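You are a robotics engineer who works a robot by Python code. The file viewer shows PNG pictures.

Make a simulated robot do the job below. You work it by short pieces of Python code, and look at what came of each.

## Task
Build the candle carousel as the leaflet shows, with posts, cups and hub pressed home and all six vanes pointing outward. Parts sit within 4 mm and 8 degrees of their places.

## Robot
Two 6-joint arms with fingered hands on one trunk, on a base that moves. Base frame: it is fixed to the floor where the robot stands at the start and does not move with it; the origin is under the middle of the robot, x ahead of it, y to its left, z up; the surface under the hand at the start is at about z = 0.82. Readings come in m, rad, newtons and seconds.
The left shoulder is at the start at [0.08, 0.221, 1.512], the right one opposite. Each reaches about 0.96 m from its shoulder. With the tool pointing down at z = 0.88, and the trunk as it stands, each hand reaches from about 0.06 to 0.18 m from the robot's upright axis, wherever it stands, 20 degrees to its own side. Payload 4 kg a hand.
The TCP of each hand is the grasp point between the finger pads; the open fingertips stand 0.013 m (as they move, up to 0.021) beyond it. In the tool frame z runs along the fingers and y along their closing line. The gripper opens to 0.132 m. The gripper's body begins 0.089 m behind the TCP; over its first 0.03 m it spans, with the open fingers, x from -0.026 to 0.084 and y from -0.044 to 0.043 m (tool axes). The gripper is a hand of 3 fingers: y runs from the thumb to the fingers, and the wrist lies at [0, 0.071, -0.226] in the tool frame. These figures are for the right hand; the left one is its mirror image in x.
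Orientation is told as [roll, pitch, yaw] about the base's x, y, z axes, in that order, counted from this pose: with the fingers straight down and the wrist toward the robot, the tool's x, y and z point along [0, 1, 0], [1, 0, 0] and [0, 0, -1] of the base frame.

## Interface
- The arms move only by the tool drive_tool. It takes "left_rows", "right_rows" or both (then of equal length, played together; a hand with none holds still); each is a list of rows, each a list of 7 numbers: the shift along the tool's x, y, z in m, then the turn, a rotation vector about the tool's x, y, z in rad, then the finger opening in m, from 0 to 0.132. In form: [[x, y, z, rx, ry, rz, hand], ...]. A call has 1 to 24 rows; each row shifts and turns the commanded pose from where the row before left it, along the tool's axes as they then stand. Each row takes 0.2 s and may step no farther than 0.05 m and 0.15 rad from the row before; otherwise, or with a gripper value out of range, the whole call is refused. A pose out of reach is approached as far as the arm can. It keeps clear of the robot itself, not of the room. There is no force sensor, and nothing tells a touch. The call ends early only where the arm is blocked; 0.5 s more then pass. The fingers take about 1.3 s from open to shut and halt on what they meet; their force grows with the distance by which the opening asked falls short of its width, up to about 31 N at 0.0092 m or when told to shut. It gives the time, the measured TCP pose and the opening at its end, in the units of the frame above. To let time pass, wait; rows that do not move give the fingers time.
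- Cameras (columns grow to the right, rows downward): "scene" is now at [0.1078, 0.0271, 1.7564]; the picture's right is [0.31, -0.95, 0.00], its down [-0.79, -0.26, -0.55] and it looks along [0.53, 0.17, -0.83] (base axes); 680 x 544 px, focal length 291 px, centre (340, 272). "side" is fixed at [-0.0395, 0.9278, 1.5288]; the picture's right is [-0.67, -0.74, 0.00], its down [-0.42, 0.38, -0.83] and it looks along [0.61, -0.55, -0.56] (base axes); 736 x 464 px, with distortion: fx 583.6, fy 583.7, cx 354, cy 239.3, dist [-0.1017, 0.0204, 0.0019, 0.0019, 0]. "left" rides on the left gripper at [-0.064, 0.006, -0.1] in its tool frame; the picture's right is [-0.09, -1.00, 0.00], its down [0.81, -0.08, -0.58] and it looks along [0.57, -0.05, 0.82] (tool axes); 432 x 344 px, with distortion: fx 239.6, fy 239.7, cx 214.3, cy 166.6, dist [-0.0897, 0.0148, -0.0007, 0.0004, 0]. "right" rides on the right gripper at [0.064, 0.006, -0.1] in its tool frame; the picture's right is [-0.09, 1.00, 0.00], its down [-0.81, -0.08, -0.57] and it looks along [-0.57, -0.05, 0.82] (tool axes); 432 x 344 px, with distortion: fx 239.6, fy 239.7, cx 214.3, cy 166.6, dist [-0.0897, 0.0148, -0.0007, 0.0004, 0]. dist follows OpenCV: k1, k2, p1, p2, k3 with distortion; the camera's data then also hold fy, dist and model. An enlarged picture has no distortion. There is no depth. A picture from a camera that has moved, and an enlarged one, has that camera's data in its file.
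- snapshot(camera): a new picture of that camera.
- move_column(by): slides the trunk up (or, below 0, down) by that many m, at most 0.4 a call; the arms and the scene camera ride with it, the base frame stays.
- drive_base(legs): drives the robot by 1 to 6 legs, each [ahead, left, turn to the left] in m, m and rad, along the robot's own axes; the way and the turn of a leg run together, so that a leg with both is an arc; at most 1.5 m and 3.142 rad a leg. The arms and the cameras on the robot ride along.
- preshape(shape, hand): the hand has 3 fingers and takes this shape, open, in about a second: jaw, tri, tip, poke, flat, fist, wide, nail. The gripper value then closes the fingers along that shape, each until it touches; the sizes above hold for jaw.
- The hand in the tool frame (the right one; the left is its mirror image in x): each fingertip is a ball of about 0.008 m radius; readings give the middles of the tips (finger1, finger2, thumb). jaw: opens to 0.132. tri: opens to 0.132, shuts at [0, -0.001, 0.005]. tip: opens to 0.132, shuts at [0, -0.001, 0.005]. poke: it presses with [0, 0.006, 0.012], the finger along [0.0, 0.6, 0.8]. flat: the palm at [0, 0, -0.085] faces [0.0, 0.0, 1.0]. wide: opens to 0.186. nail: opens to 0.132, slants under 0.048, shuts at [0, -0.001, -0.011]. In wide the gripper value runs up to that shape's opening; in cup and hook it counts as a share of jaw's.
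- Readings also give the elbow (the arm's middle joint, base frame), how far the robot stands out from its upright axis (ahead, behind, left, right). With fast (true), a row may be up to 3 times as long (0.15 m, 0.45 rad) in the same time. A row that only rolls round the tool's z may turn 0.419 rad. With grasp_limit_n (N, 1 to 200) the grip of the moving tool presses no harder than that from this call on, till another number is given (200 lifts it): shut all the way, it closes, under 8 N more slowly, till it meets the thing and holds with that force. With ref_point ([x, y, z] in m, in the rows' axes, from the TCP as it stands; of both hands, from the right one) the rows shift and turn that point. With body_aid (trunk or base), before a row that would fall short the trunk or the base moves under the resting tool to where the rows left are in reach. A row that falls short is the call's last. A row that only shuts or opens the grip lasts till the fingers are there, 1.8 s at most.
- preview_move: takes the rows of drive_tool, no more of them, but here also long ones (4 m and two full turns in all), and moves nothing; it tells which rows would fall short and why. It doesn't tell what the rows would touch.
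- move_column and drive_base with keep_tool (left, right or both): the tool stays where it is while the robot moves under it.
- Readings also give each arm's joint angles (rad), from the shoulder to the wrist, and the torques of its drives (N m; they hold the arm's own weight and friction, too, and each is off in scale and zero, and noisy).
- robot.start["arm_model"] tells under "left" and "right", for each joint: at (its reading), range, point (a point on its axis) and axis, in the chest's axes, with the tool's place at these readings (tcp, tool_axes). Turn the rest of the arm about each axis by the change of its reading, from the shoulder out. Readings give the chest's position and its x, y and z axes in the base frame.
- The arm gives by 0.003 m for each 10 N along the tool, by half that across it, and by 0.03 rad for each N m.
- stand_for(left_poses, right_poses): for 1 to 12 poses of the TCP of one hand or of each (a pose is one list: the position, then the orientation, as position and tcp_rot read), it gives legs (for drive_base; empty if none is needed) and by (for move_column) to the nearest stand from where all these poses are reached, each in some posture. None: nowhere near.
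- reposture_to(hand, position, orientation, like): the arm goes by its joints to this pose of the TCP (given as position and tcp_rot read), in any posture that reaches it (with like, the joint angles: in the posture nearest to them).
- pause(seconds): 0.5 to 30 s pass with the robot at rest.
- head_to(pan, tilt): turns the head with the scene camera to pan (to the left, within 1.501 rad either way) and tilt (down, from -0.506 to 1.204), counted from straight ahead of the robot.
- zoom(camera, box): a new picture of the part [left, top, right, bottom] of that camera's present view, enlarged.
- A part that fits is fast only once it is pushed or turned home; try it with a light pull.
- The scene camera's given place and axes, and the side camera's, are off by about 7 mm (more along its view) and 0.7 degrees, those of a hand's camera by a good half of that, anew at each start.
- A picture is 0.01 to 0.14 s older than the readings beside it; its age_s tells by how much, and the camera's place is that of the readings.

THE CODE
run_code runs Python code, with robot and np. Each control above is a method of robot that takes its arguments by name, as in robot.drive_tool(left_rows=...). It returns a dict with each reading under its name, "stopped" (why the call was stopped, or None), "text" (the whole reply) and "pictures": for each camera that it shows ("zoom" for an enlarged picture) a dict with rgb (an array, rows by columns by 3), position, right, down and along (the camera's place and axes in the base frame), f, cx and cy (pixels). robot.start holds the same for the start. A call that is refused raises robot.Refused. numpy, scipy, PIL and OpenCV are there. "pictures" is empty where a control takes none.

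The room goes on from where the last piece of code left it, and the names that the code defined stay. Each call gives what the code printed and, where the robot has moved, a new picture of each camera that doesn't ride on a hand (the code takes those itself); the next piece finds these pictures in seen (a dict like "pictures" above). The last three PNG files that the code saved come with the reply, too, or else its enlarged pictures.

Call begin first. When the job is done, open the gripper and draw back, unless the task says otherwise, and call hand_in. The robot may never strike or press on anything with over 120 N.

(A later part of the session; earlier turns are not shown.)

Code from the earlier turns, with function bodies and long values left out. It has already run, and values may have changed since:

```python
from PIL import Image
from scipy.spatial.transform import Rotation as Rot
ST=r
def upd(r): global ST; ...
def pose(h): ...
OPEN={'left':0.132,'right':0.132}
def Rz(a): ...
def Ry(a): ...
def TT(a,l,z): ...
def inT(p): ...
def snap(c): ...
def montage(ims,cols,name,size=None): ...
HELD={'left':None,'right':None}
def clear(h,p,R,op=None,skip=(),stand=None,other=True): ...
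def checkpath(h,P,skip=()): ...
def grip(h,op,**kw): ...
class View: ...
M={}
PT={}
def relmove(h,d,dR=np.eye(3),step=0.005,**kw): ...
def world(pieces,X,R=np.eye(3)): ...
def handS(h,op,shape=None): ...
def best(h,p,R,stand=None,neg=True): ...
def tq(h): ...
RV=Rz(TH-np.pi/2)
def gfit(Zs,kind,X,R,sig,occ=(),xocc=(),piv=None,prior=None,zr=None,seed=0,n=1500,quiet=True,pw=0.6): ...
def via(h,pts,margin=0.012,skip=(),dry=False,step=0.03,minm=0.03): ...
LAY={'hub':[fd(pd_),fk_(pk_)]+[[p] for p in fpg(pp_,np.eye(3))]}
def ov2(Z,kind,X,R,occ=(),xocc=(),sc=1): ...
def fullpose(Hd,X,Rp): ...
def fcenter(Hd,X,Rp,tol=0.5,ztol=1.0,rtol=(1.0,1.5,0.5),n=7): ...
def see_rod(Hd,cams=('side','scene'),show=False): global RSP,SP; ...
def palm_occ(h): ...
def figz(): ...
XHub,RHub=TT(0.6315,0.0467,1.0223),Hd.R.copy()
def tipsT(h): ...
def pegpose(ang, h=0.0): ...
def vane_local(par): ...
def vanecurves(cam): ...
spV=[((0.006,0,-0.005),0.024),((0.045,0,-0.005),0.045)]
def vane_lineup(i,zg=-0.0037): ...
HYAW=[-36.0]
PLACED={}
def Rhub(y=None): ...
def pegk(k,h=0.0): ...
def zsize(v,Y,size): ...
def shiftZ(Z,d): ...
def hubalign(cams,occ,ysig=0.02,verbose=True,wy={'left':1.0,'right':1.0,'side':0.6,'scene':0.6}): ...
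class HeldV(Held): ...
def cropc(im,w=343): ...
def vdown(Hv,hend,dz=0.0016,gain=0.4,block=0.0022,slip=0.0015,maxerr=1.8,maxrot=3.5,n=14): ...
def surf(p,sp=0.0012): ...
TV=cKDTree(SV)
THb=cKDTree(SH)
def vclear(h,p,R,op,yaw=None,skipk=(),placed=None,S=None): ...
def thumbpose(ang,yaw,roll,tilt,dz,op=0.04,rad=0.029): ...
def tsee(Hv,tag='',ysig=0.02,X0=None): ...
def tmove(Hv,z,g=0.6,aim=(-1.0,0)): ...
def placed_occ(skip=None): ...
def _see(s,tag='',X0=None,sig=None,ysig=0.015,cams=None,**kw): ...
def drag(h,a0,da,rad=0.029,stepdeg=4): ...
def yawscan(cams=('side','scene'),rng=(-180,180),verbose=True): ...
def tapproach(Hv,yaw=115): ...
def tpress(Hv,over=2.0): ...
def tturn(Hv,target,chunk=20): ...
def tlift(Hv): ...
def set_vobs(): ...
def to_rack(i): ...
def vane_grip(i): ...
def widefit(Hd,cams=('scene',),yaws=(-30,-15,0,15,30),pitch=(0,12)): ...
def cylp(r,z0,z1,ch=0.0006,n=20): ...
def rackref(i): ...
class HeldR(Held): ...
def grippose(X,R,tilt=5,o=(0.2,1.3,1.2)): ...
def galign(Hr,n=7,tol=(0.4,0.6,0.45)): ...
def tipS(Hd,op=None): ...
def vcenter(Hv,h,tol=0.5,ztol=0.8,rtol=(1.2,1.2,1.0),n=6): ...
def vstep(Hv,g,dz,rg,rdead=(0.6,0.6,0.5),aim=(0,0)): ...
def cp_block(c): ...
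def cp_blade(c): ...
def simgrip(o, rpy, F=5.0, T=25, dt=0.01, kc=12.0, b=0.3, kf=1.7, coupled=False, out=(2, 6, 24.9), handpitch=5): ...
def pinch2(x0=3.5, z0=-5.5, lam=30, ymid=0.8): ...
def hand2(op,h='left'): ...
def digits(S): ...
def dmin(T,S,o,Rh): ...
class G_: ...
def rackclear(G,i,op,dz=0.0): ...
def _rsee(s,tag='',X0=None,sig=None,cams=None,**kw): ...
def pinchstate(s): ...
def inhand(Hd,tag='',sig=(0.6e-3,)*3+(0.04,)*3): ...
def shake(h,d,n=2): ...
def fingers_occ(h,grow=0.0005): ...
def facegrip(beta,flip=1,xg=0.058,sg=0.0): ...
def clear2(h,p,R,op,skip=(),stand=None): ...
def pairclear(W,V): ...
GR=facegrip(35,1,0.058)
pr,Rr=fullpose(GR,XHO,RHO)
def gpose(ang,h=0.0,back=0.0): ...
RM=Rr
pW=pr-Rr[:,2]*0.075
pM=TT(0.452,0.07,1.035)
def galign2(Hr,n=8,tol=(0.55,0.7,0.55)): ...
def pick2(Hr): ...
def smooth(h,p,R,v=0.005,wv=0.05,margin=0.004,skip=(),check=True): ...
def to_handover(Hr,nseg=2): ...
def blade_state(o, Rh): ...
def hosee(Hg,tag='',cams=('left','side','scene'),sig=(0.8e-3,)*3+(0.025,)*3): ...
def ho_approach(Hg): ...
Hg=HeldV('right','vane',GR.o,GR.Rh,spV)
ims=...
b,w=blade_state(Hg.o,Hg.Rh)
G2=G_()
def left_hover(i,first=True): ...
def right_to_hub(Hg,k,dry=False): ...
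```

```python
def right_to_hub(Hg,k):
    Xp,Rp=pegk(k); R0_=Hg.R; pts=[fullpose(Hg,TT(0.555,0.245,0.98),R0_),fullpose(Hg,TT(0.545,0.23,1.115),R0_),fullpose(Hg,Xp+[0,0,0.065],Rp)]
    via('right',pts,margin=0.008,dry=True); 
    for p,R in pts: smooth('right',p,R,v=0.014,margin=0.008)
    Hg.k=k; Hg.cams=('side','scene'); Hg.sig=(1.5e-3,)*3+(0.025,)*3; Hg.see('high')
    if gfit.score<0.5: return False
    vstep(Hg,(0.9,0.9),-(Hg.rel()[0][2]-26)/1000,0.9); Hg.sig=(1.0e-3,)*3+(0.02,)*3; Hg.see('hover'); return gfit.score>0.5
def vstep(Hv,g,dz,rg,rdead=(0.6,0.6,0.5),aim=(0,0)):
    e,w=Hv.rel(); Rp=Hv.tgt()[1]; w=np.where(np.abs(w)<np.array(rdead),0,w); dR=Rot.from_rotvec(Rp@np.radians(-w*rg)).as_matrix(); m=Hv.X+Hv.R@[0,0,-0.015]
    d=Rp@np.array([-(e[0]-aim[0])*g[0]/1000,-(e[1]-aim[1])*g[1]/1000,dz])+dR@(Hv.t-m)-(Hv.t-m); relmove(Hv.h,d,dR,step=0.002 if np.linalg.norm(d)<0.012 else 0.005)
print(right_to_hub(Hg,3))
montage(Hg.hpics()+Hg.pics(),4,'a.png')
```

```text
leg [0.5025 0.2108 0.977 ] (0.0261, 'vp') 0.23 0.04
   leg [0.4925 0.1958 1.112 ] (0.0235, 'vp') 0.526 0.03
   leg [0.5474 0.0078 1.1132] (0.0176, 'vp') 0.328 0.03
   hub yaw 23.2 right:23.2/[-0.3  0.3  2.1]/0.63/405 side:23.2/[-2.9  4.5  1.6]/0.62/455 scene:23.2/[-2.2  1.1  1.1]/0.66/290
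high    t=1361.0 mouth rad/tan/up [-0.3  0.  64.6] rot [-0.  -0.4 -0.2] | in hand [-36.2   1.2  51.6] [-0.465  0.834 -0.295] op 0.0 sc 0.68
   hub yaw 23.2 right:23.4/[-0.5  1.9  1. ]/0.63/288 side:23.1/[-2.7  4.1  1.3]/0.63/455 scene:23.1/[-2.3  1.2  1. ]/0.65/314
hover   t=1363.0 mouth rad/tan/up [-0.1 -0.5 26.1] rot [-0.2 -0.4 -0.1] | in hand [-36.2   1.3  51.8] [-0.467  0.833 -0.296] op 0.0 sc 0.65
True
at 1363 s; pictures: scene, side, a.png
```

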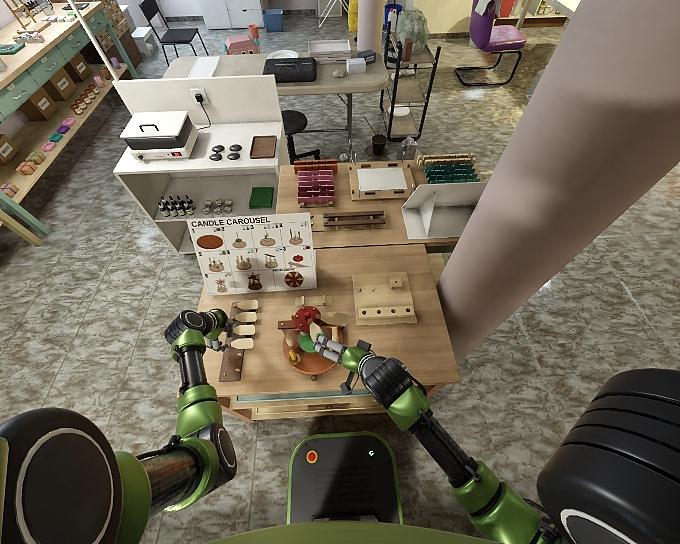

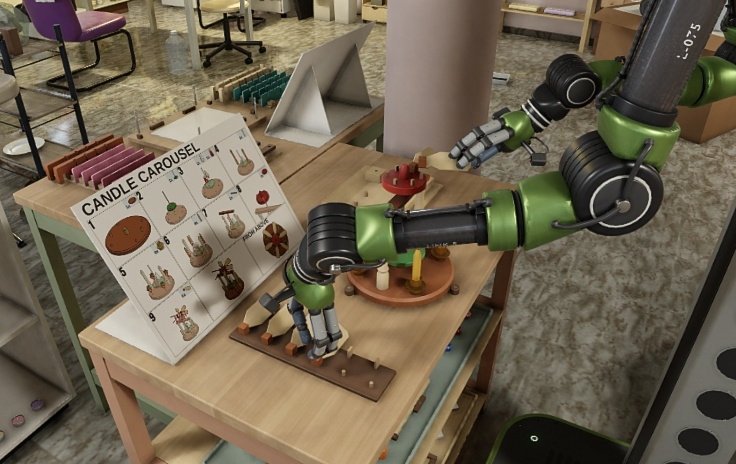

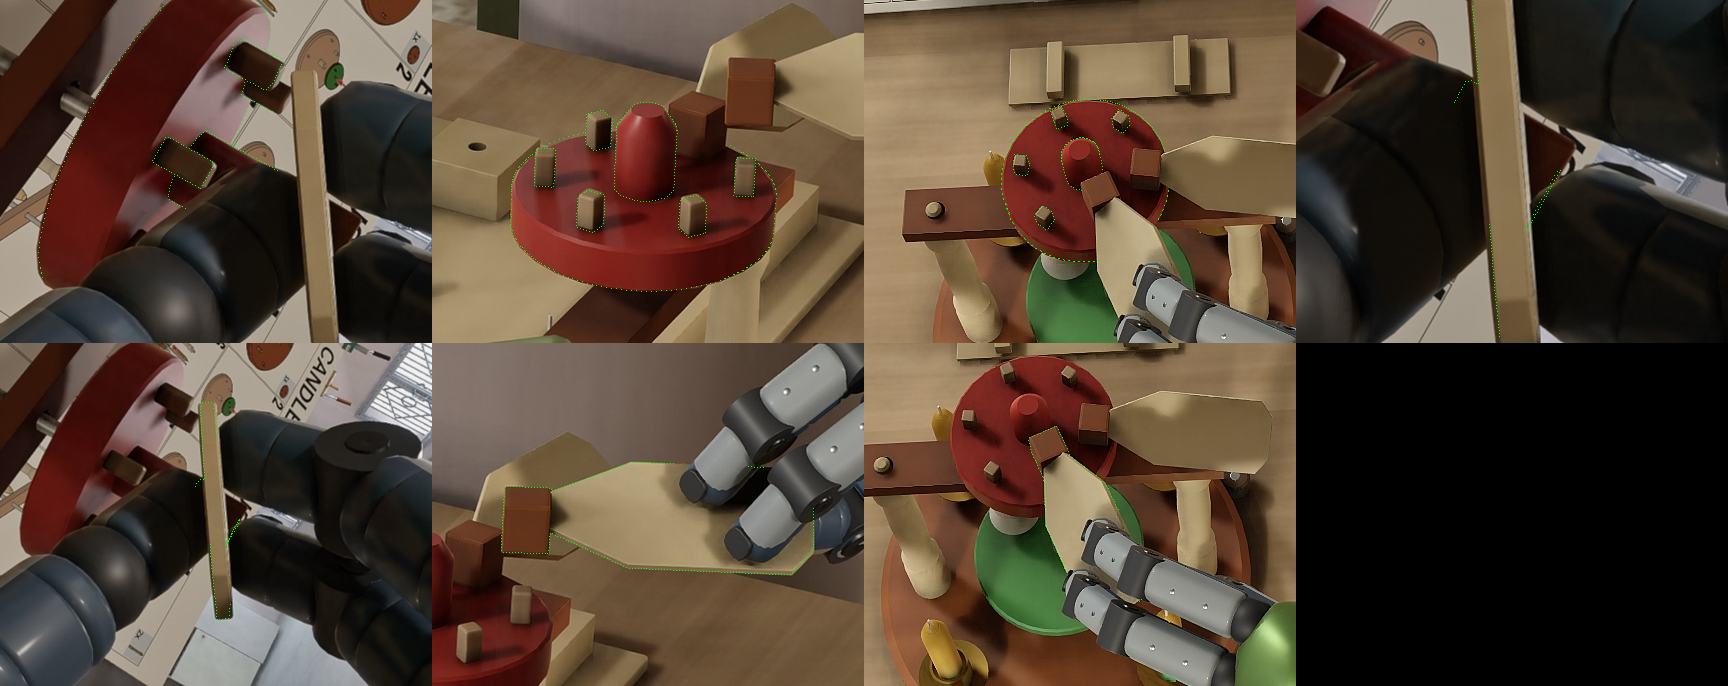

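```python
def vdown(Hv,hend,dz=0.0018,gain=0.4,block=0.0025,slip=0.0022,maxerr=1.8,maxrot=3.5,n=14):
    z0=Hv.X[2]; cmd=0; o0=Hv.o.copy(); Hv.over=0
    for i in range(n):
        e,w=Hv.rel(); rem=e[2]/1000-hend
        if rem<0.0005: return 'there'
        d=min(dz,rem+0.0002); g=gain if e[2]>9.5 else gain*0.5; vstep(Hv,(g,g),-d,0.4,(1.2,1.0,0.8)); cmd+=d; Hv.see('down'); e,w=Hv.rel(); Hv.over=cmd-(z0-Hv.X[2])
        if Hv.over>block: return 'blocked'
        if np.linalg.norm(o0-Hv.o)>slip: return 'slid'
        if np.hypot(*e[:2])>maxerr: return 'off'
        if np.abs(w).max()>maxrot: return 'turned'
    return 'max'
Hg.sig=(0.8e-3,)*3+(0.015,)*3
if vcenter(Hg,0.013,tol=0.55,ztol=0.9): print(vdown(Hg,0.0004),Hg.over)
montage(Hg.hpics()+Hg.pics(),4,'a.png')
```

```text
hub yaw 23.2 right:23.1/[-1.3  1.2  0.7]/0.64/143 side:23.2/[-2.6  3.9  1.2]/0.63/440 scene:23.4/[-2.2  1.2  1. ]/0.65/322
centre  t=1364.4 mouth rad/tan/up [ 0.6  0.1 15.8] rot [-0.1 -0.1 -0.3] | in hand [-36.2   1.6  50.9] [-0.462  0.835 -0.3  ] op 0.0 sc 0.67
   hub yaw 23.4 right:23.4/[-0.5  0.6  2.3]/0.60/106 side:23.2/[-2.6  3.8  1.2]/0.63/428 scene:23.6/[-2.2  1.3  1. ]/0.65/327
centre  t=1365.1 mouth rad/tan/up [ 0.3 -0.5 14.2] rot [-0.3 -0.2 -0.1] | in hand [-36.5   1.8  51.5] [-0.465  0.833 -0.301] op 0.0 sc 0.67
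   hub yaw 23.3 right:23.3/[-0.7  0.8  1.6]/0.64/130 side:23.2/[-2.6  3.7  1.1]/0.63/429 scene:23.6/[-2.1  1.2  0.9]/0.65/326
centre  t=1365.5 mouth rad/tan/up [-0.4  0.9 13.6] rot [-0.1  0.1 -0.6] | in hand [-36.4   1.7  50.7] [-0.46   0.835 -0.303] op 0.0 sc 0.67
   hub yaw 23.2 right:22.6/[-1.   0.9  2.2]/0.62/100 side:23.2/[-2.6  3.7  1.1]/0.63/426 scene:23.6/[-2.2  1.2  0.9]/0.65/329
centre  t=1366.2 mouth rad/tan/up [ 0.4 -0.6 13. ] rot [-0.3 -0.   1. ] | in hand [-36.4   2.4  52.3] [-0.462  0.833 -0.304] op 0.0 sc 0.67
   hub yaw 23.3 right:23.2/[-2.   0.8  1.1]/0.61/104 side:23.2/[-2.8  4.2  1.4]/0.63/428 scene:23.5/[-1.7  1.4  0.5]/0.65/327
centre  t=1366.9 mouth rad/tan/up [ 0.2 -0.8 12.6] rot [-0.2  0.3  0.2] | in hand [-36.4   2.2  52.9] [-0.464  0.832 -0.303] op 0.0 sc 0.67
   hub yaw 23.3 right:23.0/[-2.1  0.9  1. ]/0.62/114 side:23.1/[-2.9  4.4  1.5]/0.63/429 scene:23.7/[-1.9  1.3  0.5]/0.65/326
centre  t=1367.2 mouth rad/tan/up [ 0.2 -0.1 13. ] rot [-0.2  0.3  0.2] | in hand [-36.5   2.2  52.8] [-0.464  0.833 -0.303] op 0.0 sc 0.67
   centred
   hub yaw 23.2 right:22.6/[-1.2  1.3  1.5]/0.63/94 side:23.2/[-2.7  4.   1.3]/0.63/420 scene:23.6/[-1.8  1.3  0.5]/0.65/327
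down    t=1367.8 mouth rad/tan/up [-0.5 -0.1 11. ] rot [-0.1  0.4 -0.1] | in hand [-36.7   1.9  52.3] [-0.462  0.834 -0.302] op 0.0 sc 0.67
   hub yaw 23.3 right:23.1/[-0.6  1.4  2.1]/0.66/63 side:23.2/[-2.6  3.8  1.1]/0.63/417 scene:23.6/[-1.9  1.3  0.6]/0.65/327
down    t=1368.3 mouth rad/tan/up [-0.2 -0.1  9.2] rot [ 0.2  0.3 -0.6] | in hand [-36.3   1.7  50.8] [-0.459  0.837 -0.299] op 0.0 sc 0.67
   hub yaw 23.3 right:23.5/[-1.2  0.8  1.9]/0.65/73 side:23.1/[-2.4  3.7  1. ]/0.63/410 scene:23.6/[-1.9  1.2  0.8]/0.65/330
down    t=1368.8 mouth rad/tan/up [0.4 0.1 7.7] rot [ 0.2  0.5 -0.3] | in hand [-36.5   2.   52. ] [-0.457  0.837 -0.302] op 0.0 sc 0.68
   hub yaw 23.3 right:23.2/[-1.2  1.4  1.4]/0.66/76 side:23.1/[-2.3  3.4  0.8]/0.63/409 scene:23.4/[-2.   1.4  0.8]/0.65/329
down    t=1369.5 mouth rad/tan/up [0.5 0.4 6.3] rot [-0.2  0.8  0. ] | in hand [-36.7   2.3  51.9] [-0.46   0.832 -0.31 ] op 0.0 sc 0.69
   hub yaw 23.4 right:23.4/[-0.8  1.3  1. ]/0.64/59 side:23.2/[-2.3  3.2  0.8]/0.63/411 scene:23.6/[-2.1  1.3  0.8]/0.65/330
down    t=1370.1 mouth rad/tan/up [-0.1 -0.2  4.3] rot [-0.2  0.7  0. ] | in hand [-35.9   2.5  51.6] [-0.459  0.833 -0.308] op 0.0 sc 0.68
   hub yaw 23.4 right:23.3/[-0.9  1.9  1.2]/0.67/46 side:23.2/[-2.2  3.   0.6]/0.63/402 scene:23.8/[-2.1  1.4  0.8]/0.64/330
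down    t=1370.6 mouth rad/tan/up [-0.1  0.1  3.3] rot [-0.3  1.   0.3] | in hand [-35.6   3.   50.7] [-0.458  0.832 -0.313] op 0.0 sc 0.68
slid 0.0010724242575231527
at 1371 s; pictures: scene, side, a.png
```

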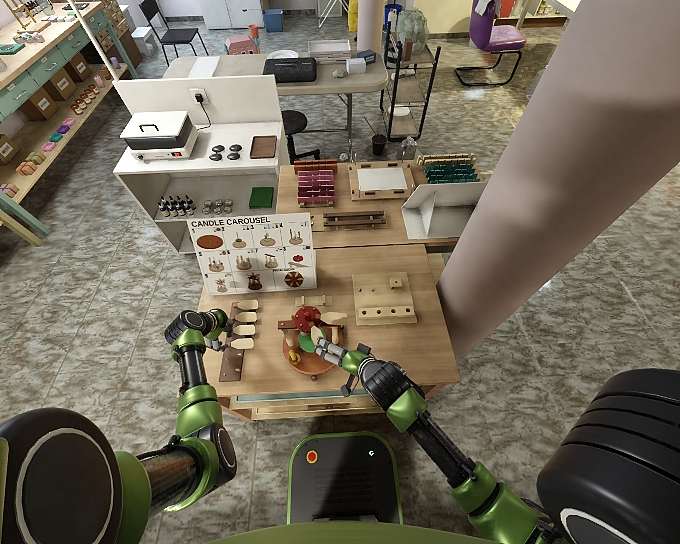

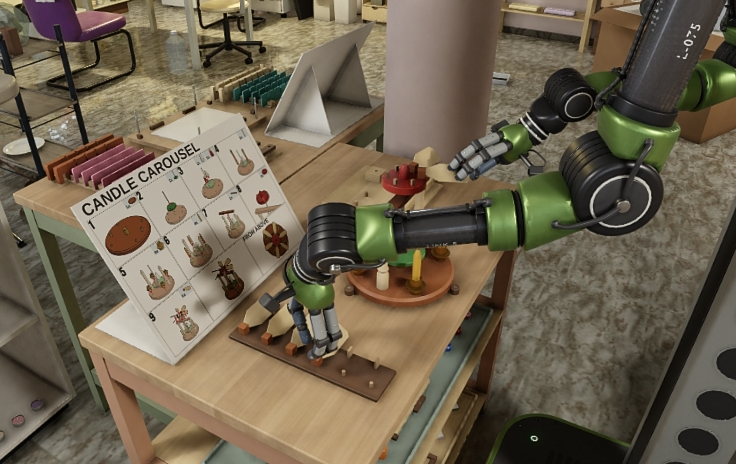

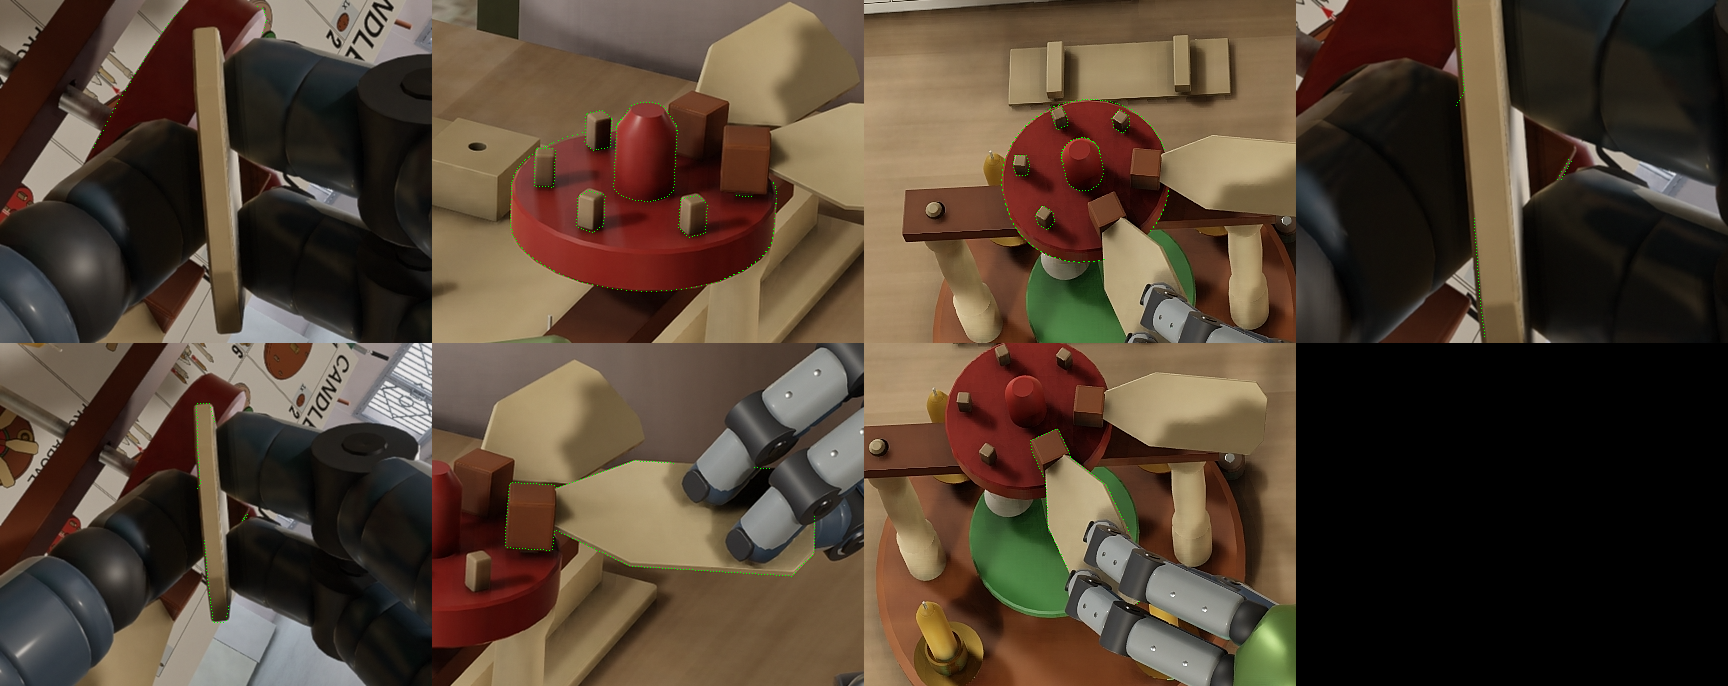

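```python
r=vdown(Hg,0.0,slip=0.005,dz=0.0015,n=4); print(r,Hg.over)
montage(Hg.hpics()+Hg.pics(),4,'a.png')
```

```text
hub yaw 23.6 right:23.3/[-0.2  1.9  0.5]/0.67/46 side:23.3/[-2.1  2.7  0.5]/0.63/399 scene:23.9/[-2.3  1.3  0.8]/0.64/331
down    t=1371.1 mouth rad/tan/up [-0.1 -0.2  0.8] rot [-0.6  0.4 -0.4] | in hand [-36.1   2.5  50.8] [-0.459  0.832 -0.311] op 0.0 sc 0.68
   hub yaw 23.5 right:23.5/[0.5 1.6 0.2]/0.65/46 side:23.3/[-2.3  2.6  0.5]/0.63/400 scene:23.6/[-2.3  1.3  0.9]/0.64/331
down    t=1371.5 mouth rad/tan/up [-0.3 -0.   0.7] rot [-0.2  0.8 -0.1] | in hand [-36.    3.   50.1] [-0.452  0.835 -0.313] op 0.0 sc 0.69
   hub yaw 23.5 right:23.6/[0.9 1.3 1.4]/0.57/37 side:23.3/[-2.   2.3  0.2]/0.63/395 scene:23.7/[-2.4  1.1  1. ]/0.64/332
down    t=1372.1 mouth rad/tan/up [-0.2  1.1  0. ] rot [-0.6  1.7 -0.5] | in hand [-36.2   3.4  49.5] [-0.447  0.832 -0.33 ] op 0.0 sc 0.69
there 0.0001641833480891682
at 1372 s; pictures: scene, side, a.png
```

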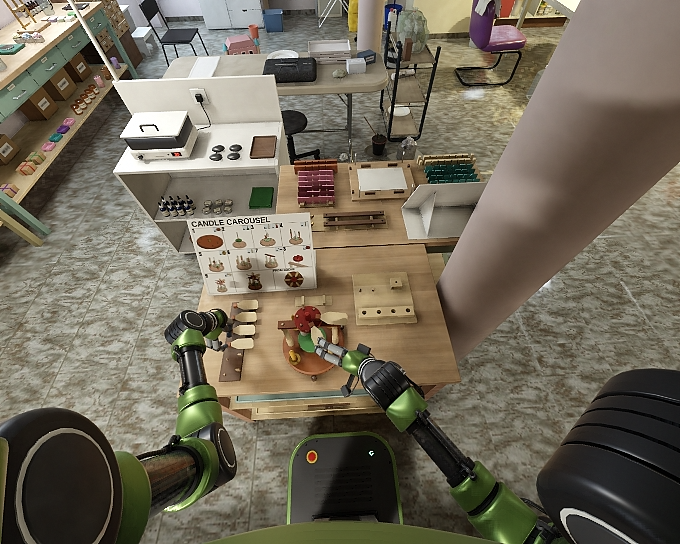

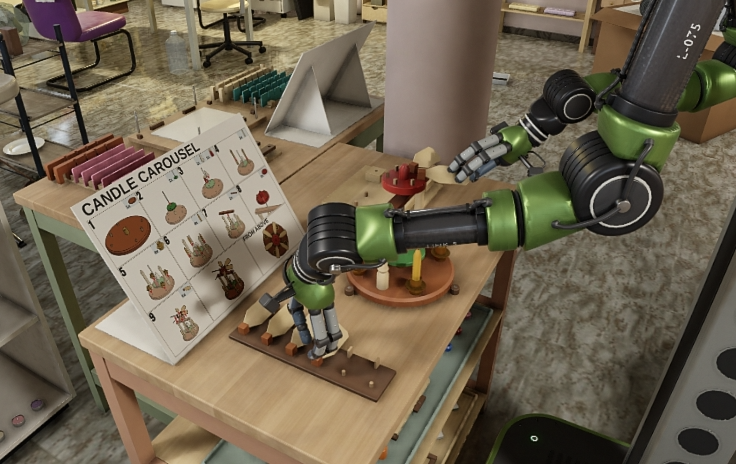

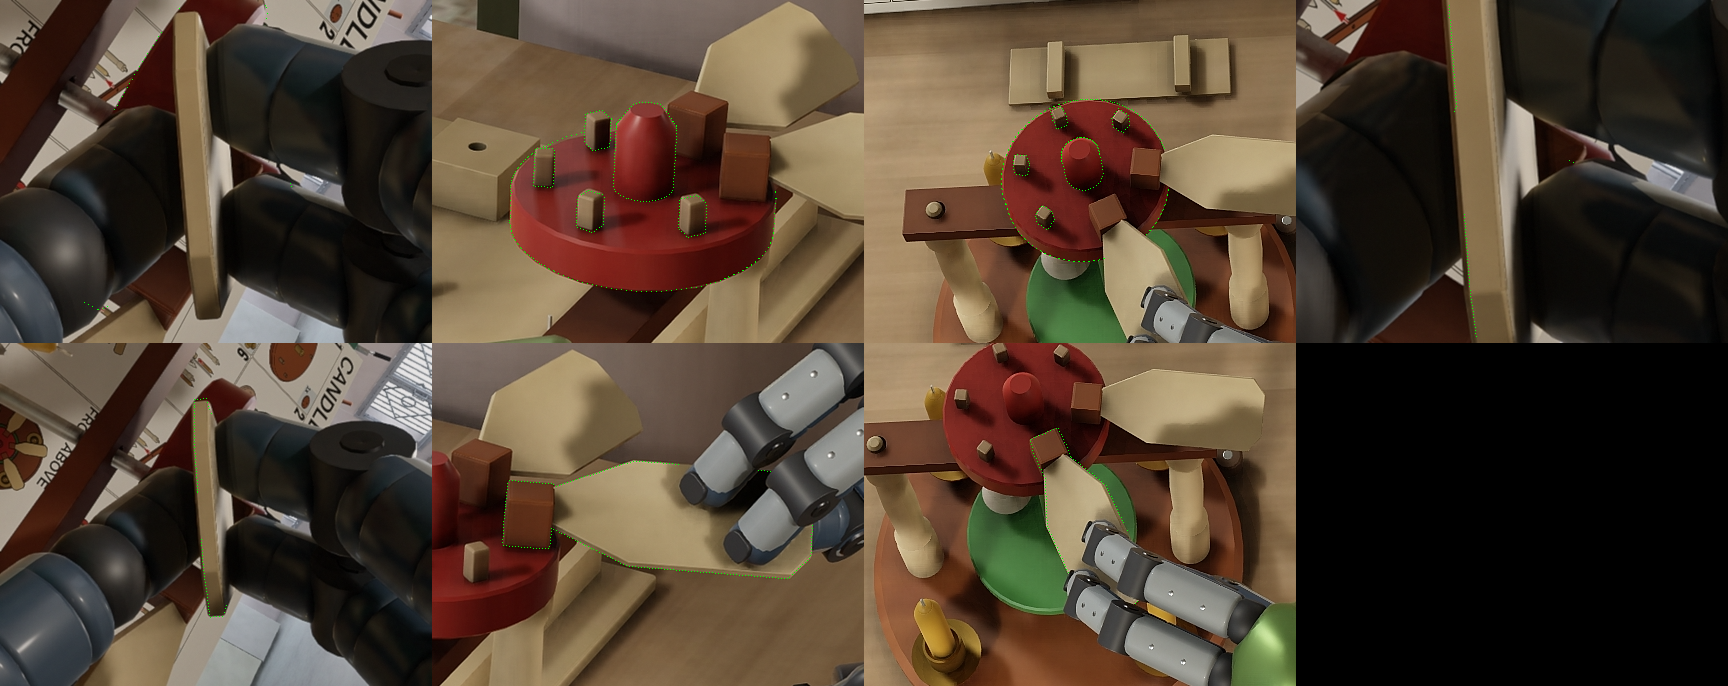

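```python
def swing(h,da,C,n=20):
    p0,R0_=pose(h); s=0.5-0.5*np.cos(np.linspace(0,np.pi,n+1)); P=[(C+Rz(np.radians(da)*x)@(p0-C),Rz(np.radians(da)*x)@R0_) for x in s]
    c,m,dq,c0=checkpath(h,P,('vp','hub')); assert c[0]>0.006 and m>0.05 and dq<0.3,(c,m,dq)
    rows=[list(map(float,np.r_[A.T@(b-a),Rot.from_matrix(A.T@B).as_rotvec(),OPEN[h]])) for (a,A),(b,B) in zip(P[:-1],P[1:])]
    r=upd(robot.drive_tool(**{h+'_rows':rows})); assert not r.get('stopped'),r['stopped']
def vanecheck(k,tag='vane',cams=('side','scene')):
    Xp,Rp=pegk(k); fo=sum([fingers_occ(h)+palm_occ(h) for h in ('left','right') if np.linalg.norm(pose(h)[0]-XHub)<0.3],[]); X,R=Xp+Rp@[0.001,0,0.0005],Rp@Ry(np.radians(3.5))
    Vs,Zh,sh=hubalign(cams,fo+placed_occ(),0.02); Xp,Rp=pegk(k); X,R=Xp+Rp@[0.001,0,0.0005],Rp@Ry(np.radians(3.5)); Zs=[shiftZ(zsize(Vs[c],X+R@[0.035,0,-0.005]-sh[c],0.06),sh[c]) for c in cams]; xo=placed_occ(k)+world(LAY['hub'][1],XHub,Rhub())
    X,R=gfit(Zs,'vane',X,R,(0.6e-3,0.6e-3,1.2e-3,0.035,0.035,0.03),occ=fo,xocc=xo,piv=(0,0,-0.01)); m=np.array([0,0,-0.015]); e=Rp.T@(X+R@m-Xp-m)*1000; w=np.degrees(Rot.from_matrix(Rp.T@R).as_rotvec())
    print(f'{tag} k={k} at {(HYAW[0]+60*k)%360:.1f} mouth',e.round(1),'rot',w.round(1),'sc %.2f'%gfit.score); vanecheck.p=[cropc(ov2(Z,'vane',X,R,fo,xo)) for Z in Zs]; return e,w
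def release_turn(Hg,target):
    grip('right',0.008,grasp_limit_n=200); HELD['right']=None; PLACED[Hg.k]=0.0; upd(robot.pause(seconds=0.5)); yawscan(rng=(-15,15))
    C=XHub+TT(0.001,-0.0005,0)-TT(0,0,0); tot=target-HYAW[0]
    if abs(tot)<2: return
    y0=HYAW[0]; da=tot/2+2; swing('right',da,C); HYAW[0]=y0+tot/2; upd(robot.pause(seconds=0.5)); yawscan(rng=(-20,20))
    da=target-HYAW[0]; assert abs(da)<45; swing('right',da,C); HYAW[0]=target; upd(robot.pause(seconds=0.5)); yawscan(rng=(-20,20))
release_turn(Hg,84); vanecheck(3); montage(vanecheck.p+[snap('right')['rgb']],3,'a.png')
```

```text
yawscan t=1373.7 22.477822196367505 score 0.98 2nd 0.60
   yawscan t=1378.4 49.73891109818375 score 1.01 2nd 0.57
   yawscan t=1383.0 84.0 score 1.19 2nd 0.64
   hub yaw 83.7 side:83.8/[-2.6  3.5  1. ]/0.63/414 scene:83.5/[-2.3  1.2  1.2]/0.66/340
vane k=3 at 263.7 mouth [ 0.1 -0.5  0.8] rot [-2.6  4.   0.7] sc 0.67
at 1383 s; pictures: scene, side, a.png
```

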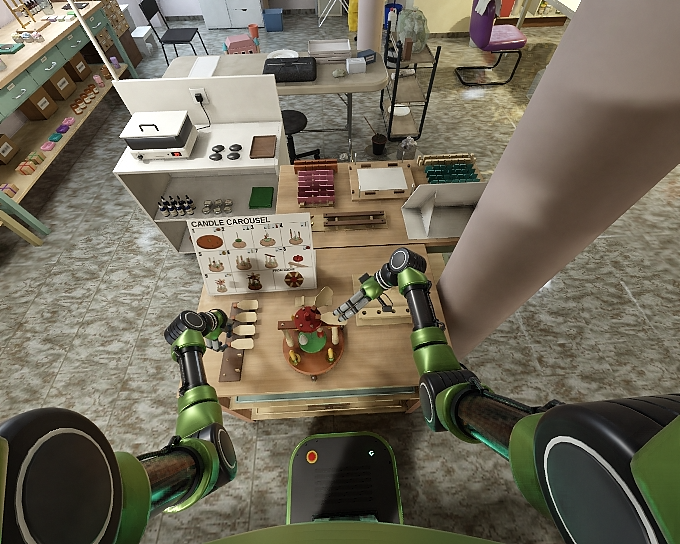

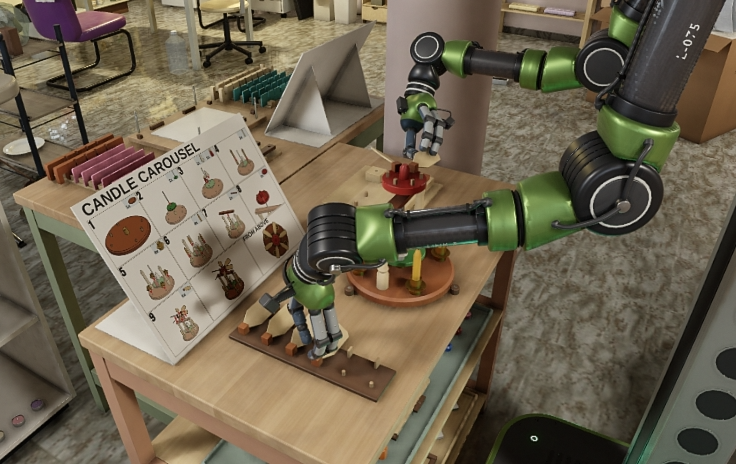

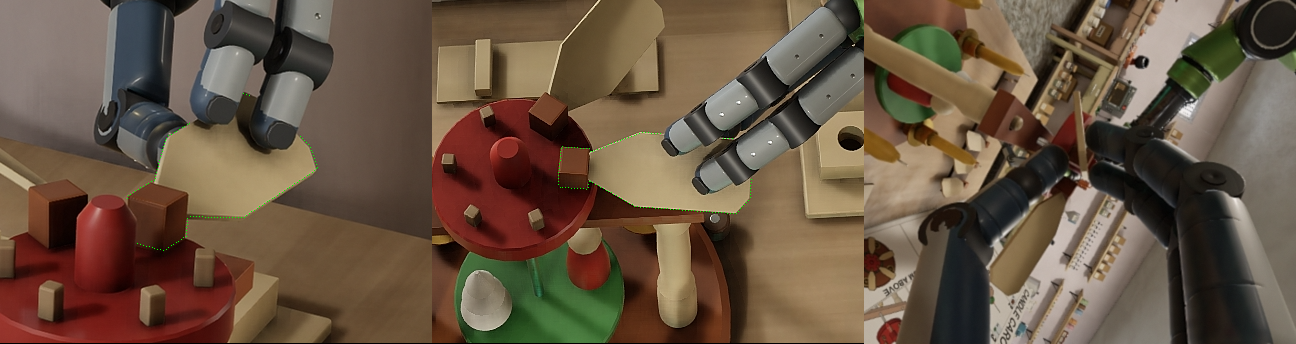

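```python
def right_off():
    grip('right',0.02,grasp_limit_n=200); t,Rm=pose('right'); c=min([vclear('right',t-Rm[:,2]*b,Rm,0.02,S=hand2(0.02,'right'))[0][0] for b in np.linspace(0,0.07,15)]); print('   off clear',c); assert c>3
    smooth('right',t-Rm[:,2]*0.075,Rm,v=0.008,skip=('vp','hub')); grip('right',0.03,grasp_limit_n=200)
def right_wait():
    pts=[gpose(250,0.035,0.09),gpose(228,0.045,0.09),gpose(204,0.045,0.085),(pM,RM),(pW,Rr)]
    via('right',pts,margin=0.012,step=0.025)
right_off(); right_wait(); yawscan(rng=(-20,20)); vanecheck(3); ims=vanecheck.p; vanecheck(4); montage(ims+vanecheck.p,4,'a.png')
```

```text
off clear 0.8
Traceback (most recent call last):
  File "code272", line 7, in <module>
    right_off(); right_wait(); yawscan(rng=(-20,20)); vanecheck(3); ims=vanecheck.p; vanecheck(4); montage(ims+vanecheck.p,4,'a.png')
    ~~~~~~~~~^^
  File "code272", line 2, in right_off
    grip('right',0.02,grasp_limit_n=200); t,Rm=pose('right'); c=min([vclear('right',t-Rm[:,2]*b,Rm,0.02,S=hand2(0.02,'right'))[0][0] for b in np.linspace(0,0.07,15)]); print('   off clear',c); assert c>3
                                                                                                                                                                                                        ^^^
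AssertionError
at 1384 s; pictures: scene, side
```

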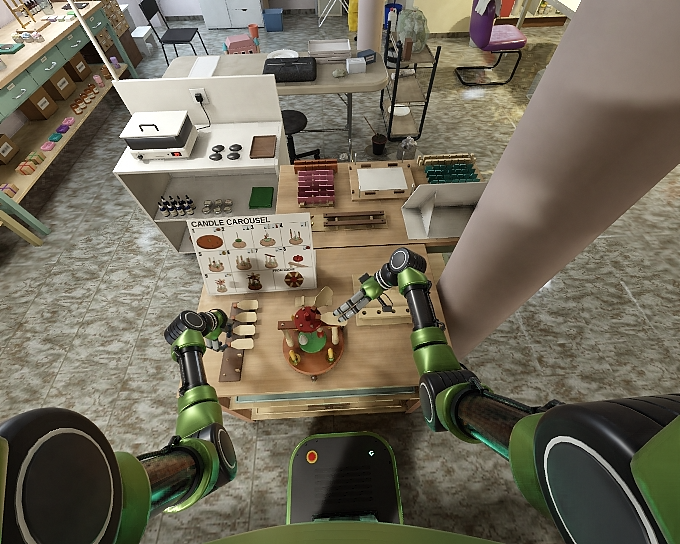

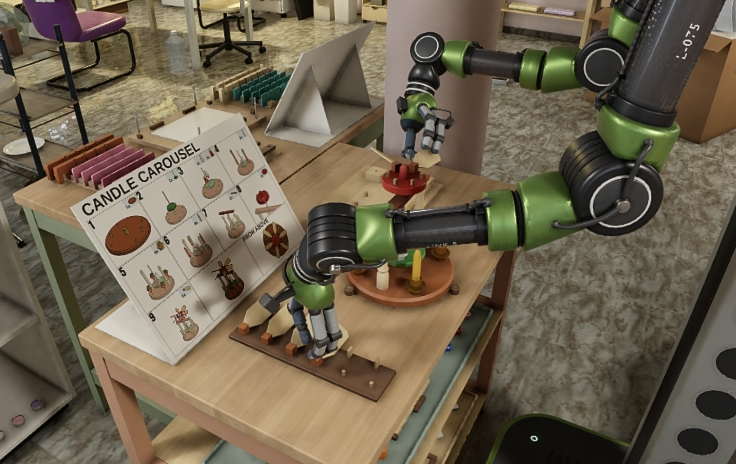

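```python
def droop(X,Rp,a=4.0): R=Rp@Ry(np.radians(a)); c=np.array([0.007,0,-0.015]); return X+Rp@c-R@c,R
def placed_occ(skip=None): return sum([world(M['vane'],*droop(*pegk(k,h))) for k,h in PLACED.items() if k!=skip],[])
def vclear(h,p,R,op,yaw=None,skipk=(),placed=None,S=None):
    yaw=HYAW[0] if yaw is None else yaw; S=handS(h,op) if S is None else S; W=S[:,:3]@R.T+p; out=[]
    d=THb.query((W-XHub)@Rhub(yaw))[0]-S[:,3]; out.append((round(float(d.min())*1000,1),'hub'))
    for k,hh in (PLACED if placed is None else placed).items():
        if k in skipk: continue
        X,Rp=droop(*pegpose(yaw+60*k,hh)); d=TV.query((W-X)@Rp)[0]-S[:,3]; out.append((round(float(d.min())*1000,1),k))
    return sorted(out,key=lambda x:x[0])
v=View('right'); Image.fromarray(v.z(pose('right')[0],70)['rgb']).save('a.png')
def right_off():
    if OPEN['right']<0.017: grip('right',0.02,grasp_limit_n=200)
    t,Rm=pose('right'); c=min([vclear('right',t-Rm[:,2]*b,Rm,0.02,S=hand2(0.02,'right'))[0][0] for b in np.linspace(0,0.07,15)]); print('   off clear',c); assert c>2
    smooth('right',t-Rm[:,2]*0.075,Rm,v=0.008,skip=('vp','hub')); grip('right',0.03,grasp_limit_n=200)
right_off(); right_wait(); yawscan(rng=(-20,20)); vanecheck(3); ims=vanecheck.p; vanecheck(4); montage(ims+vanecheck.p,4,'b.png')
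```

```text
off clear 5.1
   leg [ 0.6173 -0.1243  1.1122] (0.032, 'vp') 0.319 0.07
   leg [ 0.5542 -0.1065  1.1222] (0.0516, 'vp') 0.241 0.05
   leg [ 0.5014 -0.058   1.1206] (0.0522, 'vp') 0.194 0.21
   leg [0.452 0.07  1.035] (0.0266, 'vp') 0.194 0.04
   leg [0.5056 0.1625 0.946 ] (0.026, 'vp') 0.532 0.03
   yawscan t=1395.4 83.65629426937832 score 1.19 2nd 0.58
   hub yaw 83.5 side:83.5/[-2.8  4.   1.3]/0.63/414 scene:83.5/[-2.3  1.3  0.9]/0.67/337
vane k=3 at 263.5 mouth [-0.2 -0.6  1.1] rot [-2.   4.4 -0.1] sc 0.68
   hub yaw 83.5 side:83.5/[-2.9  4.2  1.4]/0.63/415 scene:83.5/[-2.1  1.3  0.5]/0.67/338
vane k=4 at 323.5 mouth [-0.4  0.1  0.2] rot [ 0.3  4.4 -0.2] sc 0.66
at 1395 s; pictures: scene, side, a.png, b.png
```

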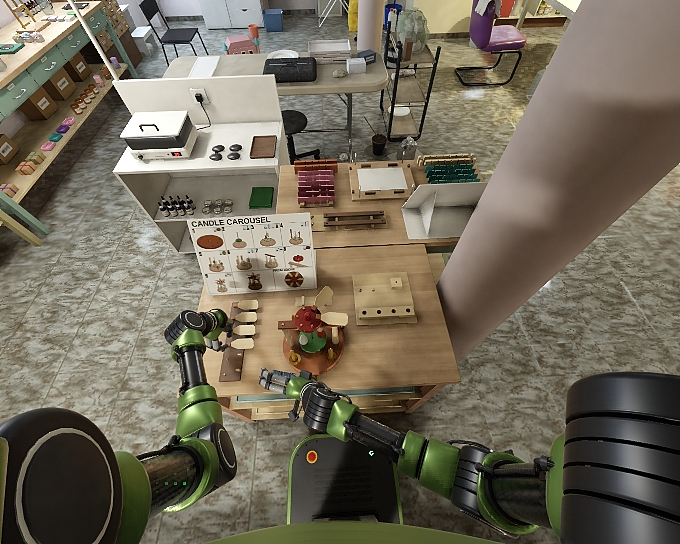

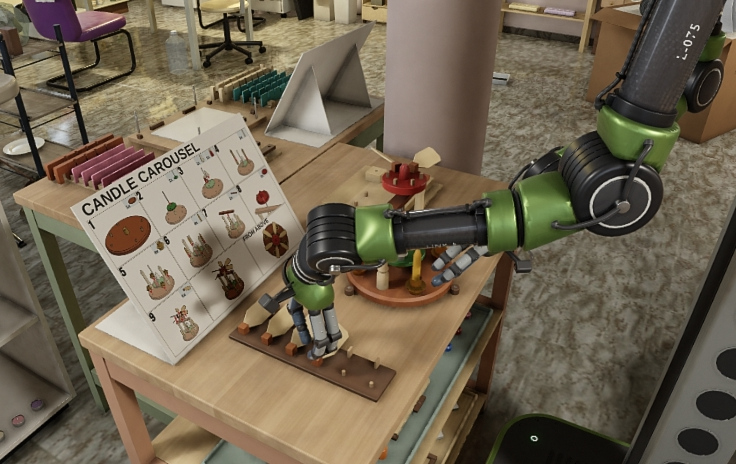

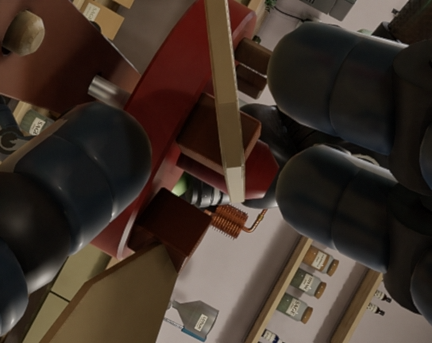

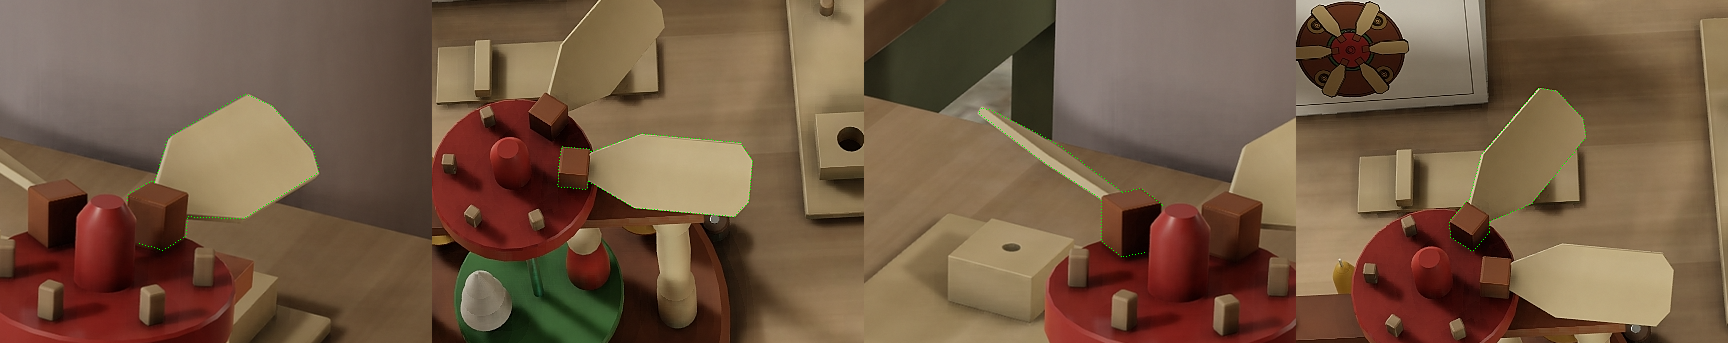

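```python
def vane_pick(i):
    rackref(i)
    if i==0: LAY['rackref']=[[cylp(0.003,-0.0152,-0.006)+[0,-0.05*j,0]] for j in range(1,4)]; M['rackref']=sum(LAY['rackref'],[])
    if abs(OPEN['left']-0.016)>0.001: grip('left',0.016,grasp_limit_n=200)
    Hr=HeldR('left','vane',G2.o,G2.Rh,spV); Hr.i=i; Hr.cams=('side','scene'); Hr.see('over',X0=(PT[f'v{i}'],RV),sig=(0.6e-3,)*3+(0.01,)*3); HELD['left']=None
    return Hr,(gfit.score>0.5 and pick2(Hr))
Hr,ok=vane_pick(3); print(ok); ims=Hr.pics()
if ok: ok=to_handover(Hr,2); print(ok,inT(Hr.X))
montage(ims[:2]+Hr.pics(),4,'a.png')
```

```text
left:[ 0.7 -0.9 -0.2]/0.67/[195, 9] side:[ 0.1 -0.3 -0. ]/0.68/[293] scene:[1.2 0.8 0.4]/0.68/[251]
over    t=1396.3 mouth [ 0.3  0.3 -0.3] rot [ 0.2 -0.2 -0. ] | pinch [ 3.5  1.7 23.3] [ 0.4 -0.3 -0. ] op 0.0154 sc 0.68
    left:[0.4 0.3 1.1]/0.63/[175, 11] side:[ 0.4 -0.6 -0.3]/0.66/[246] scene:[1.4 0.8 0.4]/0.69/[247]
align   t=1398.1 mouth [-0.3 -0.5  0.7] rot [ 0.5 -0.3  0. ] | pinch [1.  0.5 2.9] [ 0.7 -0.3  0. ] op 0.0153 sc 0.68
    left:[-0.3 -0.1  1. ]/0.65/[172] side:[ 0.2 -0.5 -0.1]/0.66/[236] scene:[1.4 0.8 0.4]/0.69/[242]
align   t=1398.8 mouth [-0.   0.1  0. ] rot [ 0.2 -0.2 -0.2] | pinch [ 1.3  0.  -3.5] [ 0.3 -0.3 -0.2] op 0.0153 sc 0.68
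    left:[0.3 0.6 1.3]/0.64/[173] side:[ 0.3 -0.6 -0.2]/0.66/[238] scene:[1.3 0.8 0.3]/0.69/[240]
align   t=1399.2 mouth [ 0.2 -0.  -0. ] rot [ 0.2 -0.2 -0.1] | pinch [ 1.6 -0.3 -4.2] [ 0.3 -0.3 -0.2] op 0.0153 sc 0.69
    left:[ 0.9 -0.4  0.4]/0.65/[172] side:[ 0.3 -0.6 -0.3]/0.66/[233] scene:[1.3 0.8 0.4]/0.69/[243]
align   t=1399.7 mouth [ 0.2  0.1 -0.1] rot [ 0.1 -0.3 -0.2] | pinch [ 1.3 -0.2 -4.9] [ 0.3 -0.3 -0.2] op 0.0153 sc 0.69
closed  t=1402.3 pinch [ 1.1  0.4 -5.4] roll/pitch/yaw [ 3.9 -1.1  2.2] op 0.0077 sc 0.65
lift    t=1403.3 pinch [ 1.1  0.2 -5.5] roll/pitch/yaw [ 4.2 -1.5  2.6] op 0.0077 sc 0.66
      risen 5.6
lift    t=1404.8 pinch [ 1.1  0.3 -5.5] roll/pitch/yaw [4.3 0.4 2.7] op 0.0077 sc 0.65
      risen 13.8
True
carry   t=1406.7 pinch [ 0.9  0.4 -5.1] roll/pitch/yaw [4.4 0.5 2.8] op 0.0077 sc 0.65
carry   t=1410.0 pinch [ 0.9  0.4 -5.1] roll/pitch/yaw [4.2 0.5 2.6] op 0.0077 sc 0.63
carry   t=1413.5 pinch [ 0.8  0.5 -5.1] roll/pitch/yaw [4.1 0.8 2.7] op 0.0077 sc 0.65
True [0.5886 0.2594 0.9263]
at 1414 s; pictures: scene, side, a.png
```

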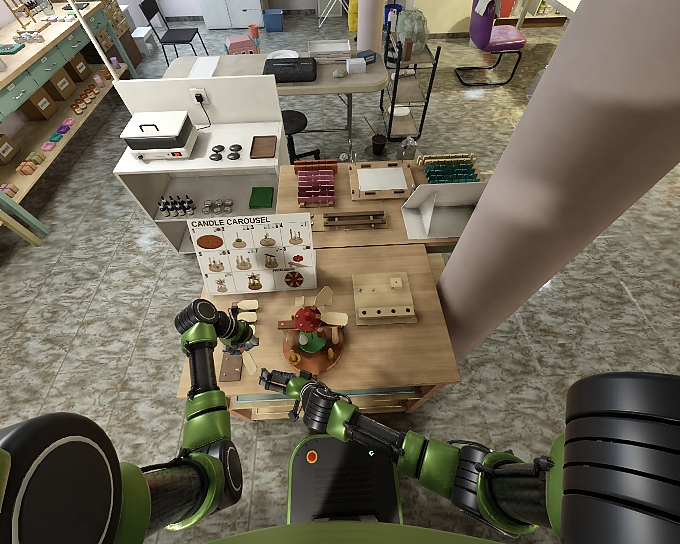

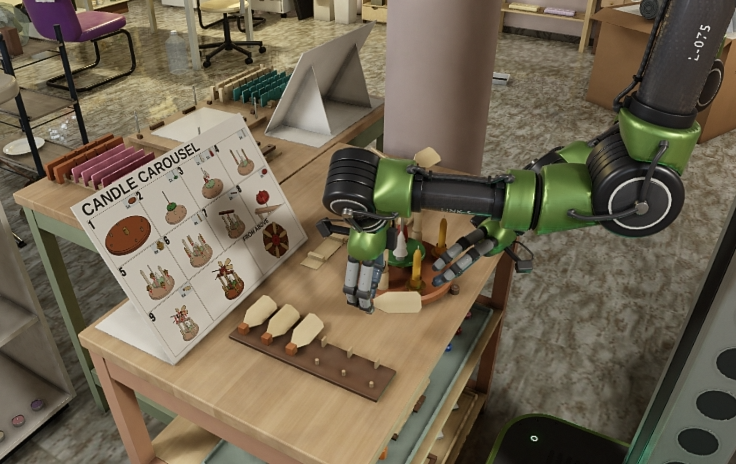

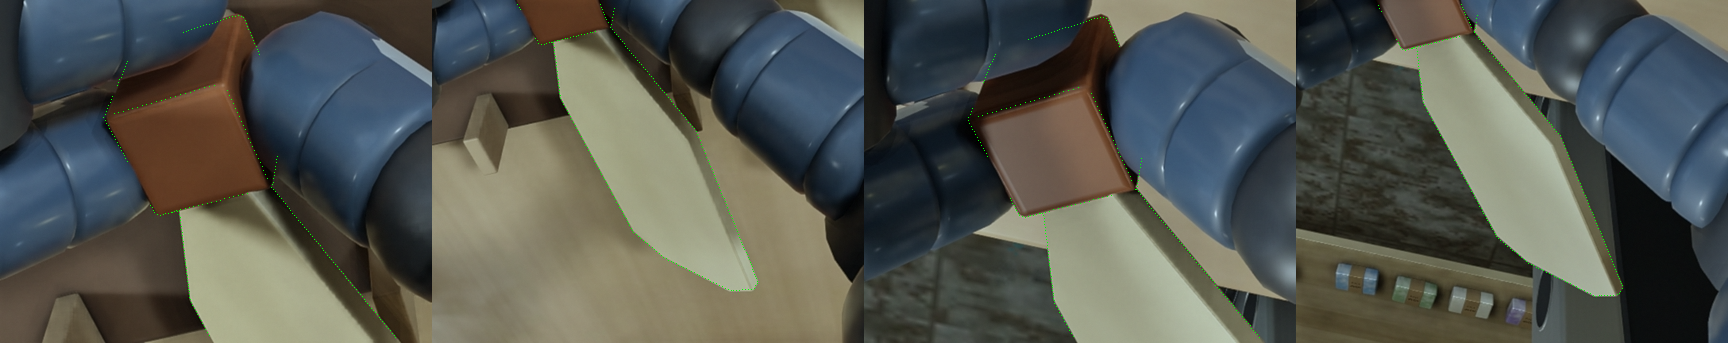

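```python
def handover(Hr,nxt):
    Hg=HeldV('right','vane',GR.o,GR.Rh,spV); Hg.Xw,Hg.Rw=Hr.X.copy(),Hr.R.copy()
    if not ho_approach(Hg): return Hg,'approach failed'
    grip('right',0.008,grasp_limit_n=10); hosee(Hg,'near'); b,w=blade_state(Hg.o,Hg.Rh)
    if abs(b[2])>1.3 or min(Hg.sc)<0.5: return Hg,'off centre'
    grip('right',0.0,grasp_limit_n=10); upd(robot.pause(seconds=1.0)); hosee(Hg,'closed'); b,w=blade_state(Hg.o,Hg.Rh)
    if abs(b[2])>1.5 or np.hypot(b[0]-58,b[1])>4 or min(Hg.sc)<0.5 or ST['right_opening']>0.003: return Hg,'bad close'
    grip('left',0.02,grasp_limit_n=200); HELD['left']=None; upd(robot.pause(seconds=0.5)); hosee(Hg,'taken'); b,w=blade_state(Hg.o,Hg.Rh)
    if min(Hg.sc)<0.5 or np.abs(w).max()>5: return Hg,'moved'
    relmove('left',[0,0,0.04],step=0.008); hosee(Hg,'alone'); Hg.register()
    if min(Hg.sc)<0.5: return Hg,'lost'
    if nxt is not None: left_hover(nxt)
    return Hg,'ok'
Hg,res=handover(Hr,2); print(res); montage(Hg.p1,3,'a.png')
```

```text
far     t=1413.5 vane [0.5889 0.2594 0.9269] right-cam shift [-1.6 -0.7 -1.8] | x,s,n [116.5  41.5   0.4] [ 0.5  0.6 -0. ] op 0.0292 sc 0.66 0.67
in      t=1415.5 vane [0.5892 0.2601 0.9271] right-cam shift [-1.9 -0.8 -0.8] | x,s,n [87.8 20.4 -0.1] [ 0.6  0.8 -0.3] op 0.0292 sc 0.64 0.66
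in      t=1417.5 vane [0.5889 0.2598 0.9277] right-cam shift [-1.9 -0.3 -1.5] | x,s,n [57.4  0.3 -0.2] [ 0.5  0.8 -0.2] op 0.0292 sc 0.66 0.67
near    t=1418.9 vane [0.5887 0.2596 0.9276] right-cam shift [ 1.7 -0.4 -1.8] | x,s,n [60.4 -1.9 -0.2] [ 0.4 -0.6 -0.4] op 0.0088 sc 0.66 0.60
closed  t=1421.1 vane [0.5888 0.2596 0.9277] right-cam shift [-1.3 -1.  -1.8] | x,s,n [57.7 -0.2  0.1] [ 0.3  0.5 -0.6] op 0.0046 sc 0.66 0.61
bad close
at 1421 s; pictures: scene, side, a.png
```

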